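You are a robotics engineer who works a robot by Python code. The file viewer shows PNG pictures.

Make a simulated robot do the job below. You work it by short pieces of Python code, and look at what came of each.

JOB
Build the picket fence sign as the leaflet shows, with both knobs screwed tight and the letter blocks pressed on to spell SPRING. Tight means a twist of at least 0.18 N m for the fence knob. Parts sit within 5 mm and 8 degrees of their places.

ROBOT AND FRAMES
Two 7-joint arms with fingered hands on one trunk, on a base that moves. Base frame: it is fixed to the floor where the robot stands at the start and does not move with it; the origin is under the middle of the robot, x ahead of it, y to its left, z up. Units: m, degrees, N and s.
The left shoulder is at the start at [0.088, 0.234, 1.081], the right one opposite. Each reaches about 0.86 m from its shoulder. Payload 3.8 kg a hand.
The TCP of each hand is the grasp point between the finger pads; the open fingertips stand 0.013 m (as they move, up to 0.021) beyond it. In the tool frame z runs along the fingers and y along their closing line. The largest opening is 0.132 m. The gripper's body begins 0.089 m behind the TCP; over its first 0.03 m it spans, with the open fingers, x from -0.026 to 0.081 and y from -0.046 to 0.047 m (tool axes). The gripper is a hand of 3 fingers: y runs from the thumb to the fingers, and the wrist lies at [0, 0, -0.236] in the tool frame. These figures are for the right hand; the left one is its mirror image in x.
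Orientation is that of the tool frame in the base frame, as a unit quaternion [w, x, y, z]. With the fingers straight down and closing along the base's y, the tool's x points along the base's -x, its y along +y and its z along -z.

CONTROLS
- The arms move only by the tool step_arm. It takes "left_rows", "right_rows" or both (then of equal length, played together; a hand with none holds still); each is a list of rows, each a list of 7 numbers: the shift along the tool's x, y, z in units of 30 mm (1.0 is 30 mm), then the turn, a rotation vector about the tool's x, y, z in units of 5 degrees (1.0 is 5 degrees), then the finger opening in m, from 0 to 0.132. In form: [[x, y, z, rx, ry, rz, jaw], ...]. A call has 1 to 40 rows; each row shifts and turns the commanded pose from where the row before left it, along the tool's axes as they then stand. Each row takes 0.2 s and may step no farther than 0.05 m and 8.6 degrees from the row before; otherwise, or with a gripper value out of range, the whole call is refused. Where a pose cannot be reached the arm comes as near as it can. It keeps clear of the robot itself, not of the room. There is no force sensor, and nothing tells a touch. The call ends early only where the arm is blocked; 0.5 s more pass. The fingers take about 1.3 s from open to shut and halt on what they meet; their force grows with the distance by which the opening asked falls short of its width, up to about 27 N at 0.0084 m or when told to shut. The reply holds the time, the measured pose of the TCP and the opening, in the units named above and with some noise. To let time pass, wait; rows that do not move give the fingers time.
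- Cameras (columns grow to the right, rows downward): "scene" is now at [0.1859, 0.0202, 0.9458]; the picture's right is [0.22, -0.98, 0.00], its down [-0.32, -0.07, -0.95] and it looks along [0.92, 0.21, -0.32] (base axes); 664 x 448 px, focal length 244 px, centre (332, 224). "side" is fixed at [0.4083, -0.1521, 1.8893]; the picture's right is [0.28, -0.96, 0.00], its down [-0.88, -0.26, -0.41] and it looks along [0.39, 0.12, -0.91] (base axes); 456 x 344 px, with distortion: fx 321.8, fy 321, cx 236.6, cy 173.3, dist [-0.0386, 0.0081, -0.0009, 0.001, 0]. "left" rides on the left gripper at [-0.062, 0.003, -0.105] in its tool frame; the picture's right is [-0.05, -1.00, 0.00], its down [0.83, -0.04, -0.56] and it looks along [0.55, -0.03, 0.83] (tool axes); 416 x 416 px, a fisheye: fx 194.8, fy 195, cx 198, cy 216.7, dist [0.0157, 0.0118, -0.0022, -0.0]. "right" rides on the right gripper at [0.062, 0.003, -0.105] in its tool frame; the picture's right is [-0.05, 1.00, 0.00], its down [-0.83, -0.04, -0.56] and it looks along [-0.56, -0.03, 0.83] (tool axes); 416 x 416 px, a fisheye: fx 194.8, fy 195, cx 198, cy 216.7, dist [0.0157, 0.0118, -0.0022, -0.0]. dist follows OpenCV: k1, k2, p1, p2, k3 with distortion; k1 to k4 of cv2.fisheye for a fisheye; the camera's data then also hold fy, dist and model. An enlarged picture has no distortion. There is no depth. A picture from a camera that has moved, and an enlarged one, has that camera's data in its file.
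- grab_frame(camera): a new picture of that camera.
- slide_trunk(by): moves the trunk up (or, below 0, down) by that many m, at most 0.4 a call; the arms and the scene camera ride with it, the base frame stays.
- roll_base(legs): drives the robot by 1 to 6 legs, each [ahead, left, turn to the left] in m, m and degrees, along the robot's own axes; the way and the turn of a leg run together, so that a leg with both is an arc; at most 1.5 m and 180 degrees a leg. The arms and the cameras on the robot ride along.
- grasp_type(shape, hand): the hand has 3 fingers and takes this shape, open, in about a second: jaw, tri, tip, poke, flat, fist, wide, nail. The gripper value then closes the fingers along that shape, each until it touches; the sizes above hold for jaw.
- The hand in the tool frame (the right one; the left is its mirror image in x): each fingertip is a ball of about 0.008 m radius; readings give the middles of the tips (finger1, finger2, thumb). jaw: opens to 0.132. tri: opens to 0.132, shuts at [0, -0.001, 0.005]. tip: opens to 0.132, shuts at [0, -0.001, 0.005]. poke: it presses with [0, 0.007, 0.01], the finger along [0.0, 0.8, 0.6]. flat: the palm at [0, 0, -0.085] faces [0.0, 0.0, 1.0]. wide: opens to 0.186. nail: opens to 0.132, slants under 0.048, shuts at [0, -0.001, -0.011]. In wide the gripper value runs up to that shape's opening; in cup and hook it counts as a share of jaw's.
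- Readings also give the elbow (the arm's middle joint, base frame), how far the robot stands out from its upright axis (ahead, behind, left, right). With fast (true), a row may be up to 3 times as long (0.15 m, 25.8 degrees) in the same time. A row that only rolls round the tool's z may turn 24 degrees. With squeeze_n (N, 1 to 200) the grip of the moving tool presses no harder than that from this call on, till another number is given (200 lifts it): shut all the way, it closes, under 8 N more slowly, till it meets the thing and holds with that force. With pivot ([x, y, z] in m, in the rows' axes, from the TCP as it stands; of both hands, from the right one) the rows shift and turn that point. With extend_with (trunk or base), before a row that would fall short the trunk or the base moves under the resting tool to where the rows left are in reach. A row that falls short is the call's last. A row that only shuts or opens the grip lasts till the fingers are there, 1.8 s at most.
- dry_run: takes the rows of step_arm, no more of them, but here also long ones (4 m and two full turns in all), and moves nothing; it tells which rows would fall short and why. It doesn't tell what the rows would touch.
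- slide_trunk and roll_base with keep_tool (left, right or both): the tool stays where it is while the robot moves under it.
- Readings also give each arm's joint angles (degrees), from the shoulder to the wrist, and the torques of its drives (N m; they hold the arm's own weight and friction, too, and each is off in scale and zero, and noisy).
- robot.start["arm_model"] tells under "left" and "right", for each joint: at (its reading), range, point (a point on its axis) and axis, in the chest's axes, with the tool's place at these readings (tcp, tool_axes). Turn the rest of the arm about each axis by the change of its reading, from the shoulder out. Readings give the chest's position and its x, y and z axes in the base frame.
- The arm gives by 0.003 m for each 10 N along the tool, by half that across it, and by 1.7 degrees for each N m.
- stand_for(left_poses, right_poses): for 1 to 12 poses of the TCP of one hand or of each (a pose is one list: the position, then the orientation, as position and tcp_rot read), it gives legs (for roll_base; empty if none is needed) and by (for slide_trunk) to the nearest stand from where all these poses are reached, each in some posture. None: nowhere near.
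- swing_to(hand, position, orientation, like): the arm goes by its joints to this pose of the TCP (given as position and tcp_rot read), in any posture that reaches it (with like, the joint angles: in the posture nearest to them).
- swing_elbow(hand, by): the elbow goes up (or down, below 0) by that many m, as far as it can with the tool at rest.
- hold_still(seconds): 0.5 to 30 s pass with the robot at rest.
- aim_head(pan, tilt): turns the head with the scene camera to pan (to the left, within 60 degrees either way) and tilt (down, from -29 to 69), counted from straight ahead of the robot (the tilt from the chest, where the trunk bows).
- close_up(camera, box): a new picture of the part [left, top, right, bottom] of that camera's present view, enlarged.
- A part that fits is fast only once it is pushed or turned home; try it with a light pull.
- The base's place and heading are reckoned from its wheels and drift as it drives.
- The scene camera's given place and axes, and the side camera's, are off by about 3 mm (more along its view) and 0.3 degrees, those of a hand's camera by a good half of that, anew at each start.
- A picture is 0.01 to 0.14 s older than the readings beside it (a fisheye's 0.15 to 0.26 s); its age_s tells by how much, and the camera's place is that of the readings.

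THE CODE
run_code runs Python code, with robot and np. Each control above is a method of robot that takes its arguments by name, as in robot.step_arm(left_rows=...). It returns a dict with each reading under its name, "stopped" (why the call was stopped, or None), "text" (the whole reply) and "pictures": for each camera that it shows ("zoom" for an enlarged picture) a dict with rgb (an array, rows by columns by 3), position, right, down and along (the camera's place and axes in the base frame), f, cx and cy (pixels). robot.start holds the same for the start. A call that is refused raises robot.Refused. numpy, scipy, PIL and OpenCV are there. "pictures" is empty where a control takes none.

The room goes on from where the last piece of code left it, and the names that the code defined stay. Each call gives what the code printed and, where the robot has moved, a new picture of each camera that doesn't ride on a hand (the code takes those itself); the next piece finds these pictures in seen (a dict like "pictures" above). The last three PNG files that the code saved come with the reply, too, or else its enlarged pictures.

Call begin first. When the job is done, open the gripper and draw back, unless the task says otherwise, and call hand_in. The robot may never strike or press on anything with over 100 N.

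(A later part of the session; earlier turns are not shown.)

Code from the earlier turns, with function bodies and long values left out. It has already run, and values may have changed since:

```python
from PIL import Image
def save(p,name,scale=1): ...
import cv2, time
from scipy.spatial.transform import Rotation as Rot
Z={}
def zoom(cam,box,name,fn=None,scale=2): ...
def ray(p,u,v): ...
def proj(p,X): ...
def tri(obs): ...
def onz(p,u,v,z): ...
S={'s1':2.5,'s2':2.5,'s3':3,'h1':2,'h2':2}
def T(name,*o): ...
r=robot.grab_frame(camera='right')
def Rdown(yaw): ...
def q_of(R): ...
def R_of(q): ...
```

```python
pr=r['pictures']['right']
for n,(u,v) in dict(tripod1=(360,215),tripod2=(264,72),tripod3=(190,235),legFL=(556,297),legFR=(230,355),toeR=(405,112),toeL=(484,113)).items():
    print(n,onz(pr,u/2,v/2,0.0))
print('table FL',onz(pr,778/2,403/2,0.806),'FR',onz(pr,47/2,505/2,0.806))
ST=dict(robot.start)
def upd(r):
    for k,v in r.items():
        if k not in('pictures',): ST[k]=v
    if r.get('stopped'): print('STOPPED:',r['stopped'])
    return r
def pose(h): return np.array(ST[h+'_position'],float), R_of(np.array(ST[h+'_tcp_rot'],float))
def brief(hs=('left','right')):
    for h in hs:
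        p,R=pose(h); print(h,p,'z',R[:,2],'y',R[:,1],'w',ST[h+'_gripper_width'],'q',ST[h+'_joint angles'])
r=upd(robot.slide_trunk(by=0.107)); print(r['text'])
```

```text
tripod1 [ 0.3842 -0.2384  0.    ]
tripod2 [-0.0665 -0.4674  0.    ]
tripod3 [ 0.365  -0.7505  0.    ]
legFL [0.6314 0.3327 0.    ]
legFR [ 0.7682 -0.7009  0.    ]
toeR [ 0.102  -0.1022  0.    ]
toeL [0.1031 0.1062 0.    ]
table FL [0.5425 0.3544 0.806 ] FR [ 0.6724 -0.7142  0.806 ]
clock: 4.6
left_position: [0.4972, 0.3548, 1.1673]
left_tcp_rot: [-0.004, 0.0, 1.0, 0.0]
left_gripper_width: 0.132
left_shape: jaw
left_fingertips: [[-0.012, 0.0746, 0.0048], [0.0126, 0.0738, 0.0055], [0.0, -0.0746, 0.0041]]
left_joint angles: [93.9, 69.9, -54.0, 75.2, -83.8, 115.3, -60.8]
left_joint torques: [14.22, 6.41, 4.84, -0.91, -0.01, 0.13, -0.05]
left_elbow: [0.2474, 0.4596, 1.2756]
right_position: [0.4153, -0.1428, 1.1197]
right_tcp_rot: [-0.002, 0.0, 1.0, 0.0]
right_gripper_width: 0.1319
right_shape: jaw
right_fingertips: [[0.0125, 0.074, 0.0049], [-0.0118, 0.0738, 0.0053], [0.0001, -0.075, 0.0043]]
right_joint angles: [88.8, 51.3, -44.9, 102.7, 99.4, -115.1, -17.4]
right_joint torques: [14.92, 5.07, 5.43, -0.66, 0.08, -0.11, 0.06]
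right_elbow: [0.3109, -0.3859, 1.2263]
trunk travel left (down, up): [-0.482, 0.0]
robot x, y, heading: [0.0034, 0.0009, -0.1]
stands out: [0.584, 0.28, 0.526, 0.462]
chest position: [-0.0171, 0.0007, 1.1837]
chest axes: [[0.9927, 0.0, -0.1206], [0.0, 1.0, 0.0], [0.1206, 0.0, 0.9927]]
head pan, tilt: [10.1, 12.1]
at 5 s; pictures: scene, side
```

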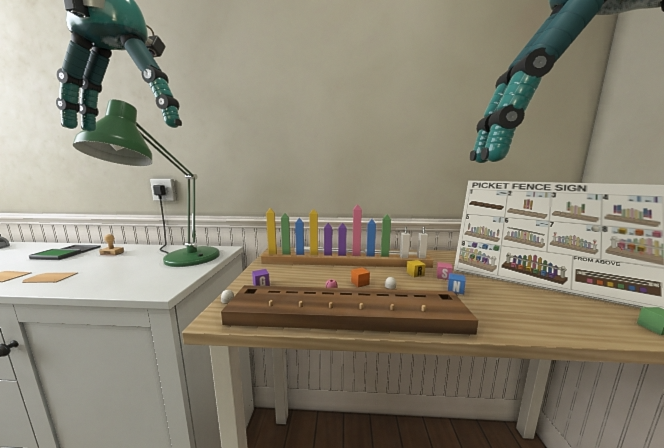

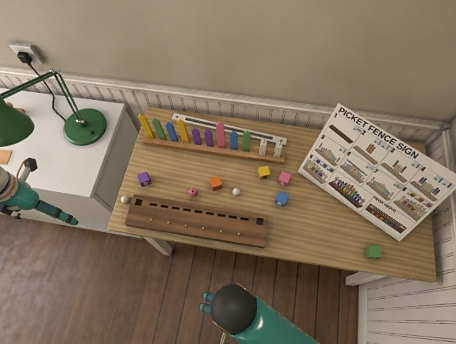

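```python
sc=seen['scene']; sd=seen['side']
print({a:b for a,b in sc.items() if a!='rgb'})
print('lamp joint',tri([(sc,192,176),(sd,52,72)]))
print('lamp base',tri([(sc,191,256),(sd,85,126)]))
print('lamp shade',tri([(sc,113,140),(sd,8,122)]))
print('leaf TL',tri([(sc,468,182),(sd,337,104)]))
print('leaf BL',tri([(sc,456,273),(sd,298,170)]))
print('green',tri([(sc,655,319),(sd,374,252)]))
CMD={h:pose(h) for h in ('left','right')}
JAW={'left':0.132,'right':0.132}
def rows_to(p0,R0,p1,R1,jaw,step=0.03,ang=6,n=None):
    rv=Rot.from_matrix(R0.T@R1).as_rotvec(); d=np.array(p1)-p0
    if n is None: n=int(max(1,np.ceil(np.linalg.norm(d)/step-1e-9),np.ceil(np.degrees(np.linalg.norm(rv))/ang-1e-9)))
    rows=[]; R=R0.copy(); dR=Rot.from_rotvec(rv/n).as_matrix()
    for i in range(n):
        rows.append([float(x) for x in R.T@(d/n)/0.03]+[float(x) for x in np.degrees(rv/n)/5]+[float(jaw)]); R=R@dR
    return rows
def resync(h): CMD[h]=pose(h)
def go(h,p=None,R=None,jaw=None,step=0.03,ang=6,extra=0,quiet=False,**kw):
    p0,R0=CMD[h]
    p=p0 if p is None else np.array(p,float); R=R0 if R is None else R
    if jaw is not None: JAW[h]=jaw
    rows=rows_to(p0,R0,p,R,JAW[h],step,ang)+[[0,0,0,0,0,0,JAW[h]]]*extra
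    for i in range(0,len(rows),40):
        r=upd(robot.step_arm(**{h+'_rows':rows[i:i+40]},**kw))
        if r.get('stopped'):
            print(r['text']); resync(h); return r
    CMD[h]=(p.copy(),R.copy())
    pm,Rm=pose(h)
    if not quiet: print(h,'at',pm,'err mm',np.round((pm-p)*1000,1),'ang',np.round(np.degrees(Rot.from_matrix(Rm@R.T).as_rotvec()),1),'w',ST[h+'_gripper_width'],'q',ST[h+'_joint angles'])
    return r
def grab(cam,name=None,fn=None,scale=2):
    p=robot.grab_frame(camera=cam)['pictures'][cam]
    if name: Z[name]=p
    if fn: save(p,fn,scale)
    return p
# look at own body from the left
R=Rot.from_euler('y',35,degrees=True).as_matrix()@Rdown(35)
rows=rows_to(*CMD['left'],np.array([0.35,0.45,0.95]),R,0.132)
print(robot.dry_run(left_rows=rows)['text'])
```

```text
{'position': array([0.2011, 0.0163, 1.0976]), 'right': array([ 0.1748, -0.9846, -0.0002]), 'down': array([-0.2074, -0.0367, -0.9776]), 'along': array([ 0.9625,  0.171 , -0.2106]), 'f': 244.4, 'cx': 332.0, 'cy': 224.0, 'age_s': 0.101}
lamp joint (array([0.9366, 0.6258, 1.0838]), [0.004, 0.004])
lamp base (array([0.8994, 0.6243, 0.814 ]), [0.005, 0.005])
lamp shade (array([0.6871, 0.5909, 1.1629]), [0.0107, 0.0107])
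leaf TL (array([ 1.0828, -0.2821,  1.0632]), [0.0001, 0.0001])
leaf BL (array([ 0.959 , -0.2332,  0.7929]), [0.0026, 0.0026])
green (array([ 0.7273, -0.531 ,  0.8168]), [0.0043, 0.0043])
every row is in reach
left fingertips at the last pose, as now bent (base frame): [[0.319, 0.517, 0.966], [0.303, 0.503, 0.977], [0.382, 0.388, 0.924]]
at 5 s; pictures: scene, side
```

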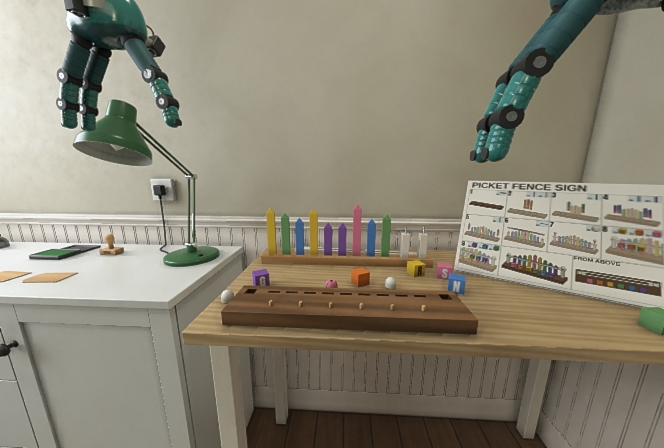

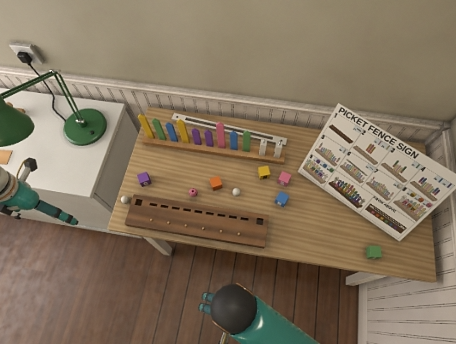

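```python
R=Rot.from_euler('x',-25,degrees=True).as_matrix()@Rdown(80)
rows=rows_to(*CMD['left'],np.array([0.28,0.45,0.95]),R,0.132)
print(robot.dry_run(left_rows=rows)['text'])
go('left',[0.28,0.45,0.95],R)
p=grab('left','l0','a.png',2.5)
p=grab('right','r0','b.png',2.5)
```

```text
every row is in reach
left fingertips at the last pose, as now bent (base frame): [[0.208, 0.47, 0.935], [0.204, 0.448, 0.945], [0.353, 0.436, 0.953]]
left at [0.279  0.4522 0.9516] err mm [-1.   2.2  1.6] ang [-0.1 -0.4  0. ] w 0.132 q [56.7, 117.3, -77.0, 110.0, -45.0, 61.4, -20.0]
at 8 s; pictures: scene, side, a.png, b.png
```

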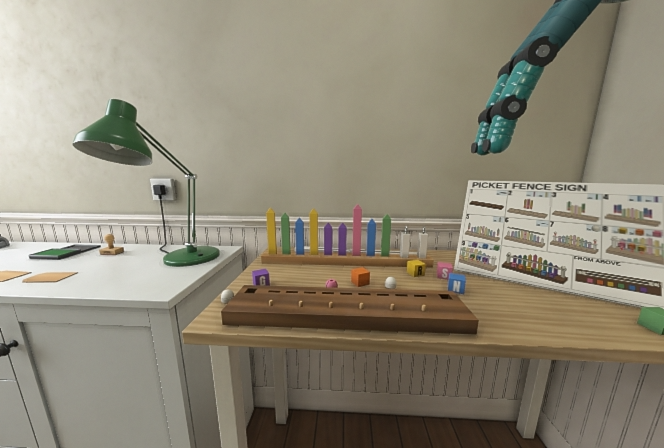

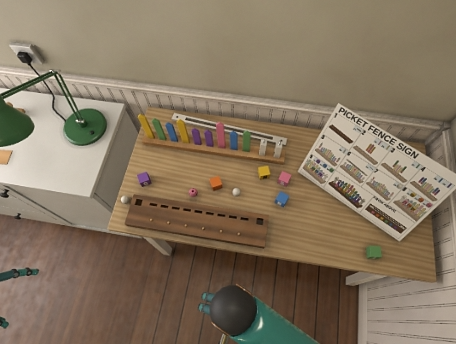

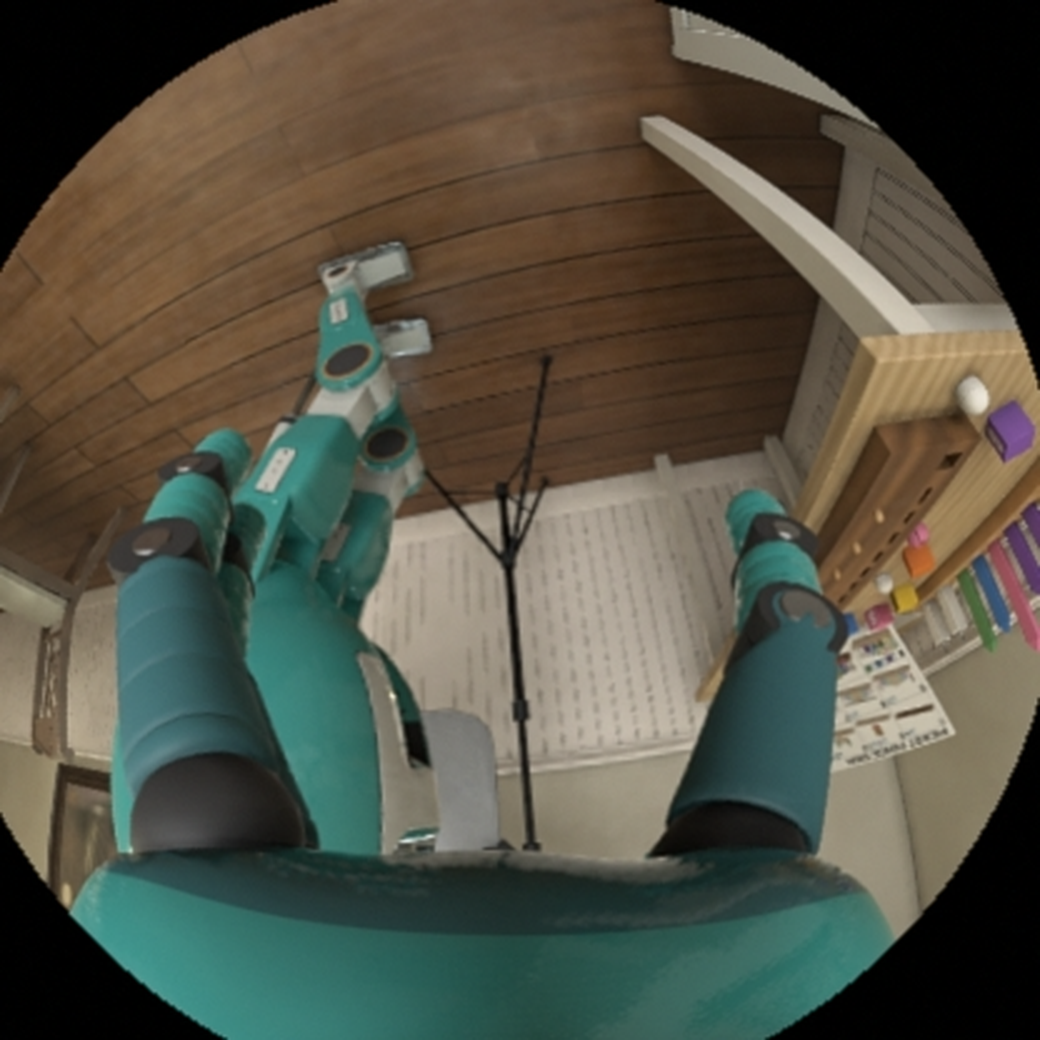

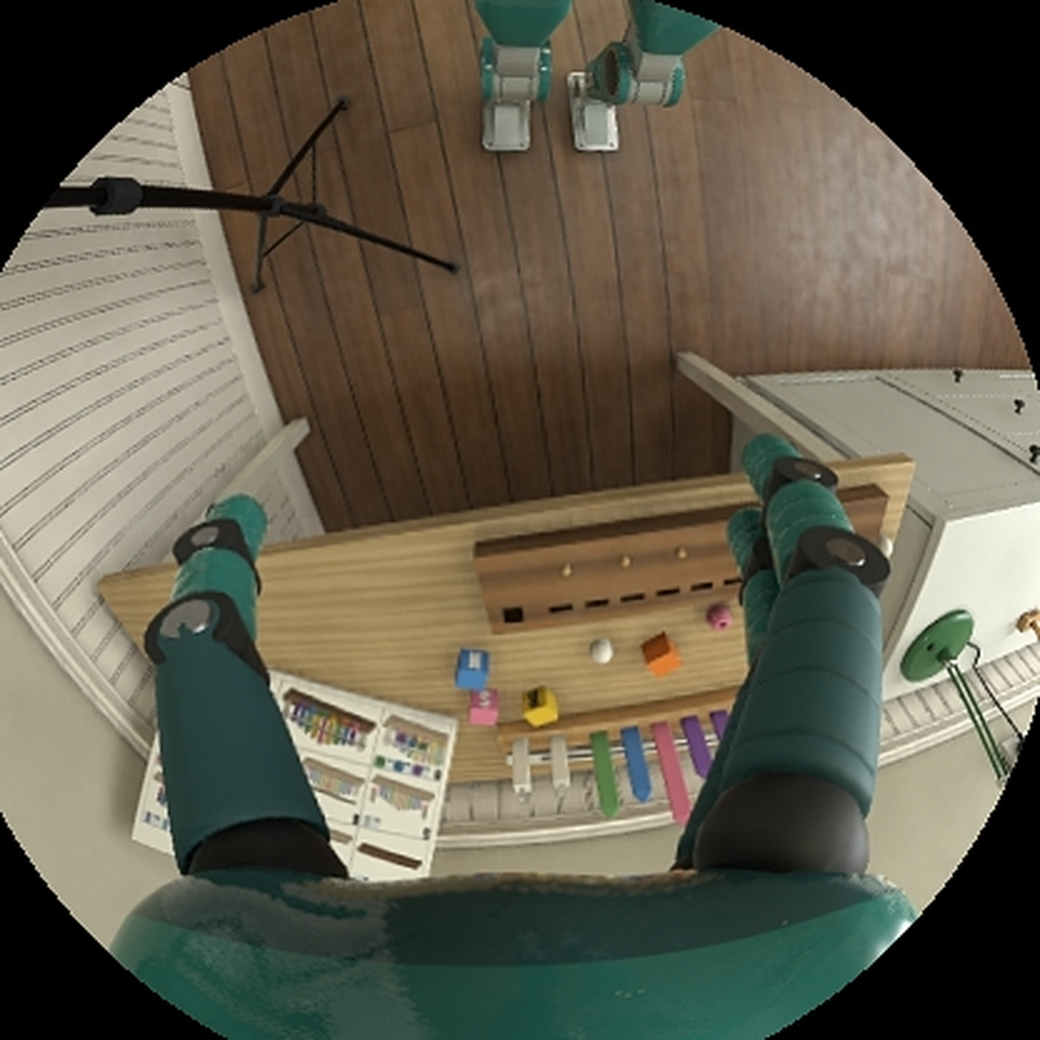

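```python
def ony(p,u,v,y):
    o,d=ray(p,u,v); return o+d*(y-o[1])/d[1]
for (u,v) in [(358,625),(385,655),(420,712),(480,725),(497,770),(498,840),(400,420),(425,470)]:
    print((u,v),ony(Z['l0'],u/2.5,v/2.5,0.0))
print('hub',tri([(Z['l0'],508/2.5,560/2.5),(Z['r0'],272/2.5,205/2.5)]))
print('clamp',tri([(Z['l0'],521/2.5,710/2.5),(Z['r0'],118/2.5,195/2.5)]))
print('foot',tri([(Z['l0'],548/2.5,358/2.5),(Z['r0'],455/2.5,268/2.5)]))
AM=robot.start['arm_model']
def fk(h,q,full=False):
    m=AM[h]; R=np.eye(3); t=np.zeros(3); pts=[]
    for i in range(7):
        a=np.array(m['axis'][i]); a=a/np.linalg.norm(a); c=np.array(m['point'][i])
        pts.append(R@c+t)
        Ri=Rot.from_rotvec(a*np.radians(q[i]-m['at'][i])).as_matrix()
        t=t+R@(c-Ri@c); R=R@Ri
    p=R@np.array(m['tcp'])+t; Rt=R@np.array(m['tool_axes']).T
    return (p,Rt,pts) if full else (p,Rt)
def chest(): return np.array(ST['chest position']),np.array(ST['chest axes']).T
for h in ('left','right'):
    c,C=chest(); p,R=fk(h,ST[h+'_joint angles']); print(h,c+C@p,pose(h)[0],np.degrees(Rot.from_matrix((C@R)@pose(h)[1].T).as_rotvec()))
```

```text
(358, 625) [0.0598 0.     0.7863]
(385, 655) [0.0984 0.     0.8292]
(420, 712) [0.143  0.     0.9028]
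(480, 725) [0.2125 0.     0.9223]
(497, 770) [0.2286 0.     0.9749]
(498, 840) [0.2251 0.     1.053 ]
(400, 420) [0.0982 0.     0.4267]
(425, 470) [0.1452 0.     0.5447]
hub (array([ 0.2328, -0.4789,  0.4474]), [0.002, 0.002])
clamp (array([ 0.2347, -0.4774,  0.8128]), [0.0026, 0.0026])
foot (array([ 0.3904, -0.2358,  0.0092]), [0.0029, 0.0029])
left [0.2785 0.45   0.9513] [0.279  0.4522 0.9516] [ 0.0628  0.1322 -0.0072]
right [ 0.4152 -0.1433  1.1215] [ 0.4157 -0.1428  1.1213] [-0.0516  0.1748  0.0134]
at 8 s; pictures: none, as the robot has not moved
```

```python
def rollto(x,y,hd,**kw):
    X,Y,H=ST['robot x, y, heading']; c,s=np.cos(np.radians(H)),np.sin(np.radians(H))
    dx,dy=x-X,y-Y
    legs=[]
    if np.hypot(dx,dy)>0.003: legs.append([float(c*dx+s*dy),float(-s*dx+c*dy),0])
    if abs(hd-H)>0.5: legs.append([0,0,float(hd-H)])
    r=upd(robot.roll_base(legs=legs,**kw)); resync('left'); resync('right'); print('robot',ST['robot x, y, heading']); return r
rollto(0.2,0.19,22)
rollto(0.30,0.19,22)
brief()
upd(robot.aim_head(pan=-30,tilt=42))
p=grab('left','l0','a.png',2)
p=grab('right','r0','b.png',2)
```

```text
robot [0.1937, 0.1855, 22.6]
robot [0.2918, 0.1855, 22.0]
left [0.3871 0.7119 0.9501] z [ 0.1647 -0.3894 -0.9062] y [-0.9711 -0.2252 -0.0797] w 0.132 q [56.7, 117.3, -77.0, 110.0, -45.0, 61.3, -20.0]
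right [0.7355 0.2125 1.1228] z [ 0.0023 -0.0016 -1.    ] y [-0.3748  0.9271 -0.0023] w 0.1319 q [88.9, 51.4, -44.9, 102.9, 99.4, -115.1, -17.2]
at 15 s; pictures: scene, side, a.png, b.png
```

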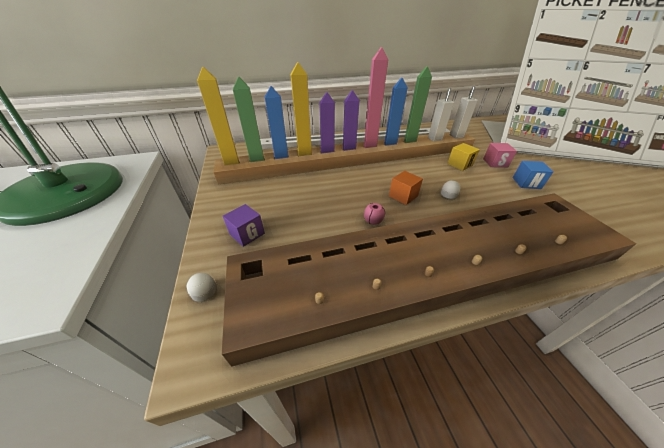

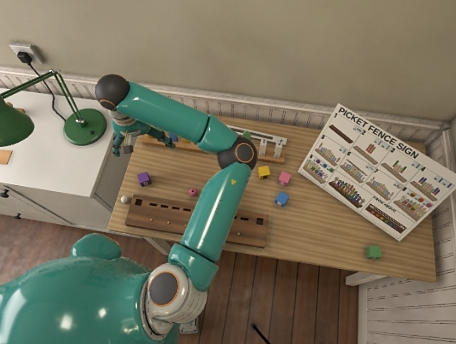

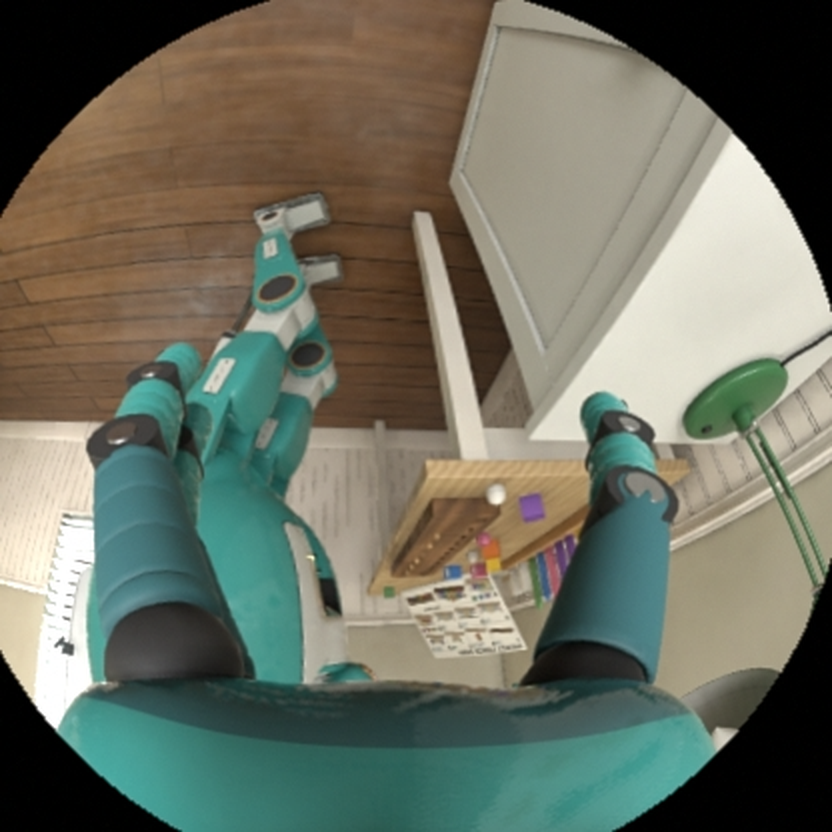

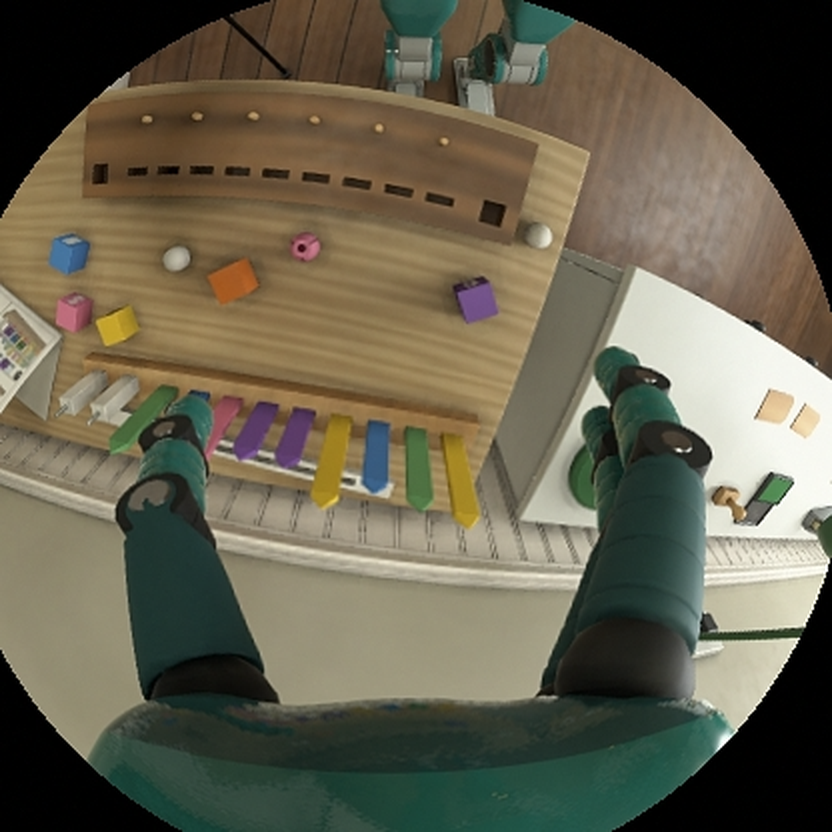

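```python
rollto(0.338,0.19,22)
YAW=7.4
def Rh(yaw=YAW,tilt=0):
    # thumb near, fingers far, camera to the left; tilt>0: wrist leans to the right (-y)
    R=Rdown(yaw-90)
    return R@Rot.from_euler('y',tilt,degrees=True).as_matrix()
print(Rh(YAW,20))
def dry(h,*wps):
    p0,R0=CMD[h]; rows=[]
    for p,R in wps:
        rows+=rows_to(p0,R0,np.array(p,float),R,JAW[h],step=0.1,ang=30); p0,R0=np.array(p,float),R
    t=robot.dry_run(**{h+'_rows':rows})['text']; print(len(rows),t); return t
for tilt in (0,15):
    R=Rh(YAW,tilt)
    dry('right',([0.8,0.15,1.08],R),([0.918,0.339,1.03],R),([0.918,0.339,0.95],R),([0.954,0.067,1.05],R),([0.98,-0.137,0.9],R),([0.7,0.07,1.04],R),([0.71,-0.08,0.9],R),([0.67,0.22,0.9],R))
```

```text
robot [0.3416, 0.1953, 22.0]
[[-0.121   0.9917 -0.0441]
 [ 0.9319  0.1288  0.3392]
 [ 0.342   0.     -0.9397]]
25 every row is in reach
right fingertips at the last pose, as now bent (base frame): [[0.742, 0.242, 0.894], [0.745, 0.218, 0.894], [0.595, 0.211, 0.895]]
25 every row is in reach
right fingertips at the last pose, as now bent (base frame): [[0.741, 0.242, 0.897], [0.744, 0.219, 0.891], [0.595, 0.212, 0.895]]
at 16 s; pictures: scene, side
```

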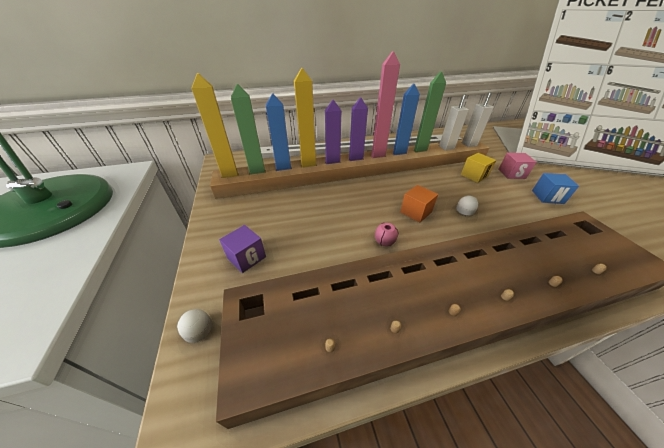

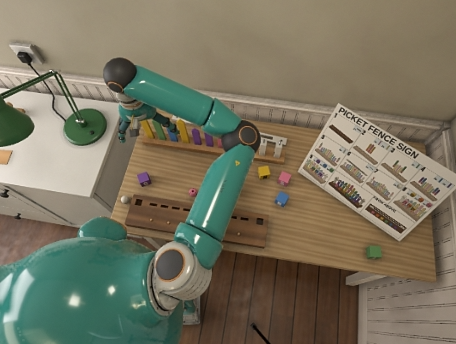

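```python
go('right',[0.76,0.12,1.08],Rh(),jaw=0.10)
go('right',[0.70,0.08,0.92],Rh(),extra=2)
p=grab('right','r1','a.png',2)
p=zoom('right',[120,40,280,200],'r1z','b.png',2.5)
print({a:b for a,b in p.items() if a!='rgb'},p['rgb'].shape)
```

```text
right at [0.7616 0.1196 1.0799] err mm [ 1.6 -0.4 -0.1] ang [-0.2 -0.1 -0.2] w 0.0973 q [95.3, 78.2, -65.8, 121.8, 109.0, -94.5, 81.2]
right at [0.7005 0.0799 0.9183] err mm [ 0.5 -0.1 -1.7] ang [-0.3 -0.2 -0.2] w 0.0973 q [75.4, 81.3, -75.9, 139.9, 84.4, -77.5, 90.9]
{'position': array([0.6959, 0.1412, 1.0243]), 'right': array([0.9974, 0.0731, 0.003 ]), 'down': array([ 0.0589, -0.827 ,  0.559 ]), 'along': array([ 0.0434, -0.5573, -0.8291]), 'f': 331.6, 'cx': 201.9, 'cy': 444.3, 'age_s': 0.237} (416, 416, 3)
at 23 s; pictures: scene, side, a.png, b.png
```

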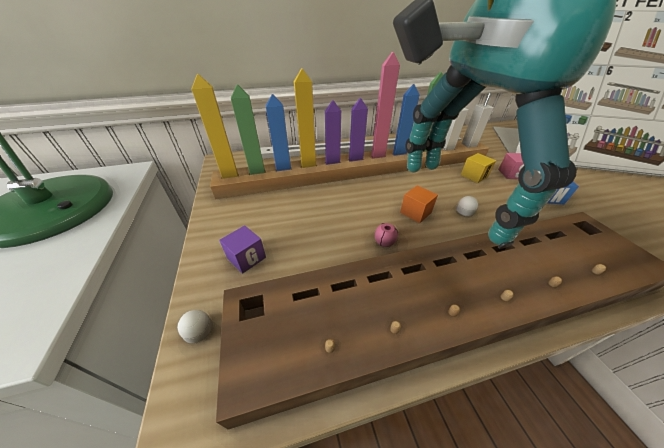

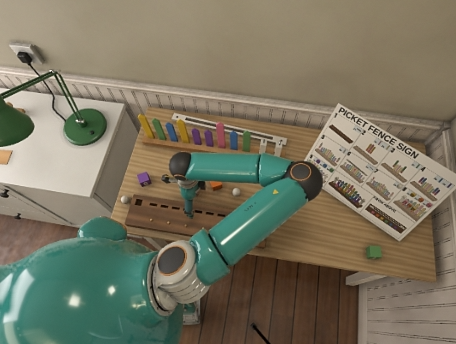

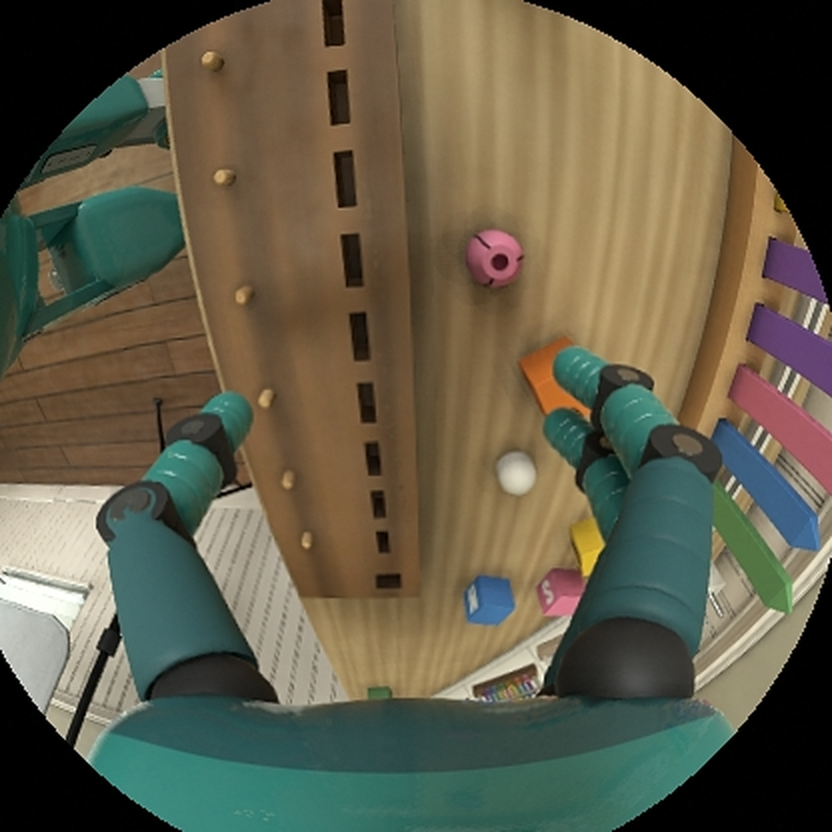

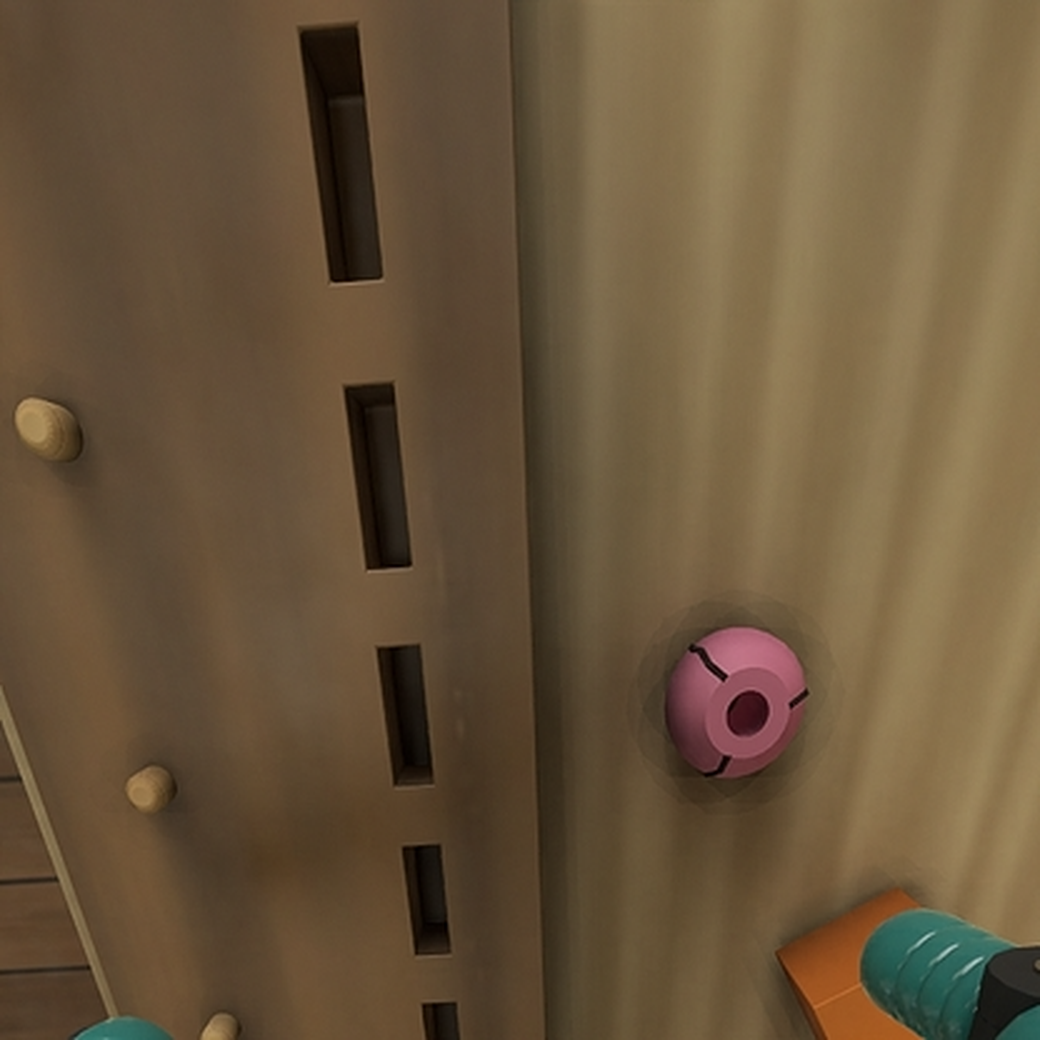

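```python
p=Z['r1z']
for uv in [(299,27),(359,22),(383,280),(331,283),(344,385),(394,381),(412,567),(367,571)]:
    print(onz(p,uv[0]/2.5,uv[1]/2.5,0.836))
LASTP={}
def zoom_at(cam,X,half,name=None,fn=None,scale=2,base=None):
    # enlarged picture centred on 3D point X; half = half-size in px of the plain picture
    b=base if base is not None else grab(cam)
    u,v=proj(b,X)[0]; H,W=b['rgb'].shape[:2]
    hw,hh=half,half*H/W
    u=min(max(u,hw),W-hw); v=min(max(v,hh),H-hh)
    p=robot.close_up(camera=cam,box=[float(u-hw),float(v-hh),float(u+hw),float(v+hh)])['pictures']['zoom']
    p['cam']=cam
    if cam!='scene' and cam!='side': p['tcp']=pose(cam)
    if name: Z[name]=p
    if fn: save(p,fn,scale)
    return p
CAL=[]
def shots(cam,pts,half):
    b=grab(cam)
    return [zoom_at(cam,X,half,base=b) for X in pts]
U=np.array([-np.sin(np.radians(YAW)),np.cos(np.radians(YAW)),0]); Wd=np.array([np.cos(np.radians(YAW)),np.sin(np.radians(YAW)),0]); Zv=np.array([0,0,1.])
C0=np.array([0.693,0.07,0.836])
poses=[([0.70,0.08,0.92],Rh()),([0.70,-0.02,0.92],Rh()),([0.69,0.16,0.98],Rh()),([0.72,0.07,0.93],Rh(YAW+45)),([0.72,0.07,0.93],Rh(YAW+90)),([0.70,0.07,0.93],Rh(YAW+150)),([0.72,0.07,1.0],Rh(YAW-40)),([0.70,0.07,0.99],Rh(YAW,20))]
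for P,R in poses:
    go('right',P,R,ang=8); upd(robot.hold_still(seconds=0.6))
    s=float((np.array(P)-C0)@U)
    CAL+=shots('right',[C0+U*(s+0.07),C0+U*s,C0+U*(s-0.07)],55)
print(len(CAL))
def sheet(ps,fn,cols=4,size=None):
    ims=[Image.fromarray(p['rgb']) if isinstance(p,dict) else p for p in ps]
    if size: ims=[im.resize((size,int(size*im.height/im.width)),Image.LANCZOS) for im in ims]
    w=max(i.width for i in ims); h=max(i.height for i in ims); rows=(len(ims)+cols-1)//cols
    S_=Image.new('RGB',(w*min(cols,len(ims)),h*rows))
    for i,im in enumerate(ims): S_.paste(im,((i%cols)*w,(i//cols)*h))
    S_.save(fn)
sheet(CAL,'a.png',6,240)
```

```text
[0.662  0.2022 0.836 ]
[0.6707 0.2033 0.836 ]
[0.6739 0.1765 0.836 ]
[0.6654 0.1755 0.836 ]
[0.6671 0.163  0.836 ]
[0.6757 0.1641 0.836 ]
[0.6791 0.1376 0.836 ]
[0.6706 0.1363 0.836 ]
right at [0.7005 0.0799 0.9184] err mm [ 0.5 -0.1 -1.6] ang [-0.2 -0.1 -0.2] w 0.0973 q [75.5, 81.3, -75.9, 139.9, 84.5, -77.5, 90.9]
right at [ 0.7003 -0.0208  0.9186] err mm [ 0.3 -0.8 -1.4] ang [-0.2 -0.1 -0.2] w 0.0973 q [67.7, 103.7, -76.6, 143.4, 85.9, -68.0, 72.0]
right at [0.69   0.1597 0.9797] err mm [ 0.  -0.3 -0.3] ang [-0.4 -0.1 -0.1] w 0.0973 q [87.3, 66.8, -71.9, 133.8, 95.1, -85.5, 100.5]
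right at [0.7206 0.0695 0.9306] err mm [ 0.6 -0.5  0.6] ang [ 0.1 -0.1 -0.2] w 0.0973 q [77.0, 84.7, -75.3, 137.4, 88.0, -76.8, 40.1]
right at [0.7195 0.0703 0.9296] err mm [-0.5  0.3 -0.4] ang [-0.1 -0.2  0.2] w 0.0973 q [76.2, 84.3, -74.4, 137.2, 87.8, -77.5, -5.0]
right at [0.7016 0.0706 0.9286] err mm [ 1.6  0.6 -1.4] ang [ 0.2 -0.3 -0.1] w 0.0973 q [76.8, 84.4, -75.5, 141.1, 86.6, -76.9, -60.9]
right at [0.713  0.0702 0.9751] err mm [ -7.    0.2 -24.9] ang [  0.   -0.3 -61.5] w 0.0973 q [49.9, 73.4, -31.4, 137.6, 91.2, -102.8, -172.4]
right at [0.7131 0.0706 0.975 ] err mm [ 13.1   0.6 -15. ] ang [ -16.5   15.4 -100.3] w 0.0973 q [50.0, 73.4, -31.6, 137.6, 91.2, -102.8, -172.3]
24
at 40 s; pictures: scene, side, a.png
```

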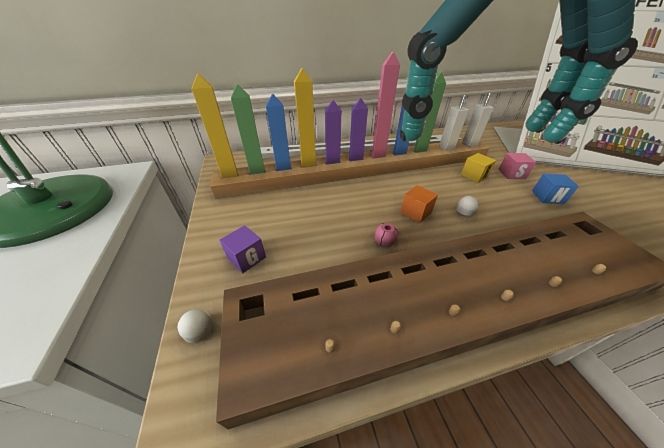

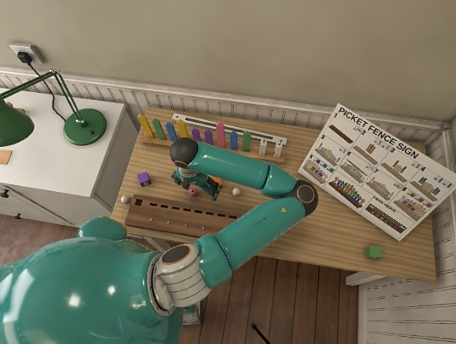

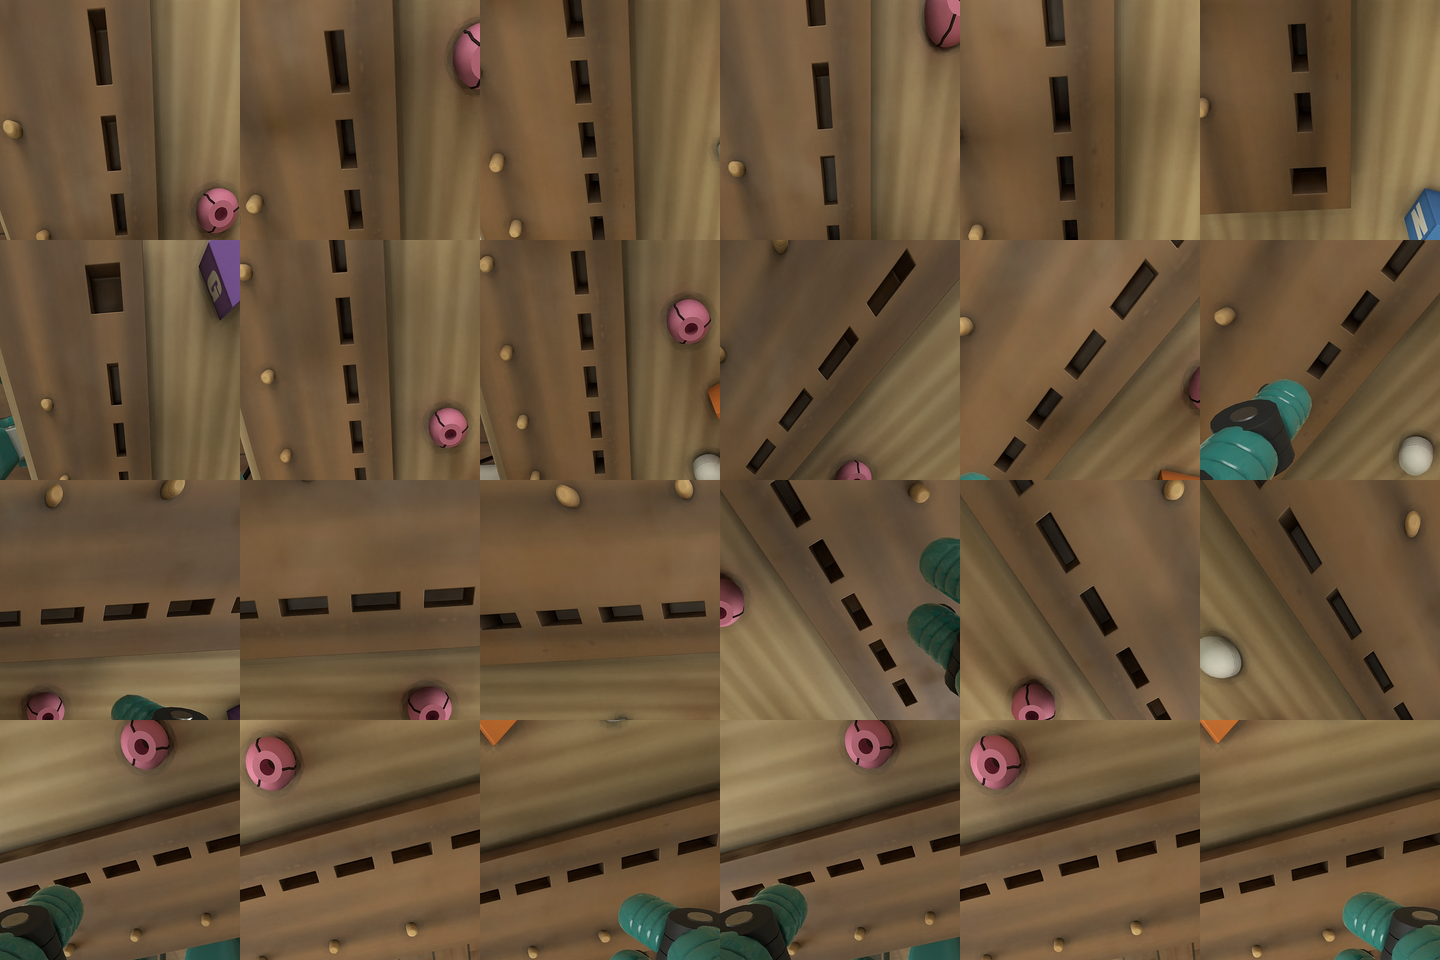

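```python
resync('right')
def go(h,p=None,R=None,jaw=None,step=0.03,ang=6,extra=0,quiet=False,**kw):
    p0,R0=CMD[h]
    p=p0 if p is None else np.array(p,float); R=R0 if R is None else R
    if jaw is not None: JAW[h]=jaw
    rows=rows_to(p0,R0,p,R,JAW[h],step,ang)+[[0,0,0,0,0,0,JAW[h]]]*extra
    for i in range(0,len(rows),40):
        r=upd(robot.step_arm(**{h+'_rows':rows[i:i+40]},**kw))
        extra_txt=[l for l in r['text'].split('\n') if l.split(':')[0] not in ST]
        if extra_txt: print('TEXT',extra_txt)
        if r.get('stopped'):
            resync(h); raise RuntimeError('stopped: '+str(r['stopped']))
    CMD[h]=(p.copy(),R.copy())
    pm,Rm=pose(h); ea=np.degrees(Rot.from_matrix(Rm@R.T).as_rotvec())
    if not quiet: print(h,'at',pm,'err mm',np.round((pm-p)*1000,1),'ang',np.round(ea,1),'w',ST[h+'_gripper_width'],'q',ST[h+'_joint angles'])
    if np.linalg.norm(pm-p)>0.012 or np.linalg.norm(ea)>6:
        print(r['text']); resync(h); raise RuntimeError('fell short')
    return r
go('right',[0.72,0.07,0.99],Rh(YAW+150),ang=8)
go('right',[0.72,0.07,0.99],Rh(YAW+50),ang=8)
CAL=CAL[:21]
for P,R in poses[6:]:
    go('right',P,R,ang=8); upd(robot.hold_still(seconds=0.6))
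    s=float((np.array(P)-C0)@U)
    CAL+=shots('right',[C0+U*(s+0.07),C0+U*s,C0+U*(s-0.07)],55)
go('right',[0.76,0.07,1.08],Rh()); upd(robot.hold_still(seconds=0.6))
SC=shots('scene',[C0+U*s for s in (0.19,0.1,0.0,-0.1,-0.19)],60)
sheet(CAL[21:]+SC,'a.png',4,330)
print([ (p['position'],p['along']) for p in CAL[:3]+SC[:2]])
```

```text
right at [0.7198 0.0691 0.9895] err mm [-0.2 -0.9 -0.5] ang [0.3 0.  0. ] w 0.0973 q [54.5, 76.9, -34.3, 136.0, 94.9, -100.2, -65.4]
right at [0.7193 0.0692 0.9885] err mm [-0.7 -0.8 -1.5] ang [-0.1 -0.1 -0.2] w 0.0973 q [56.4, 78.0, -37.1, 136.4, 95.0, -98.7, 35.1]
right at [0.7198 0.0701 0.9987] err mm [-0.2  0.1 -1.3] ang [ 0.  -0.3  0.1] w 0.0973 q [59.6, 79.7, -38.9, 136.2, 97.1, -97.7, 124.6]
right at [0.7001 0.0683 0.9897] err mm [ 0.1 -1.7 -0.3] ang [ 0.3 -0.3  0. ] w 0.0973 q [32.3, 102.2, -22.1, 140.9, 106.8, -62.6, 67.0]
right at [0.759  0.0696 1.0823] err mm [-1.  -0.4  2.3] ang [ 0.2 -0.1 -0. ] w 0.0973 q [72.3, 80.8, -37.9, 124.4, 107.1, -105.2, 78.3]
[(array([0.6961, 0.1413, 1.0245]), array([ 0.0427, -0.5574, -0.8291])), (array([0.6961, 0.1413, 1.0245]), array([ 0.0427, -0.5574, -0.8291])), (array([0.6961, 0.1413, 1.0245]), array([ 0.0427, -0.5574, -0.8291])), (array([0.5253, 0.2235, 1.0503]), array([ 0.7362, -0.1036, -0.6688])), (array([0.5253, 0.2235, 1.0503]), array([ 0.7362, -0.1036, -0.6688]))]
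at 54 s; pictures: scene, side, a.png
```

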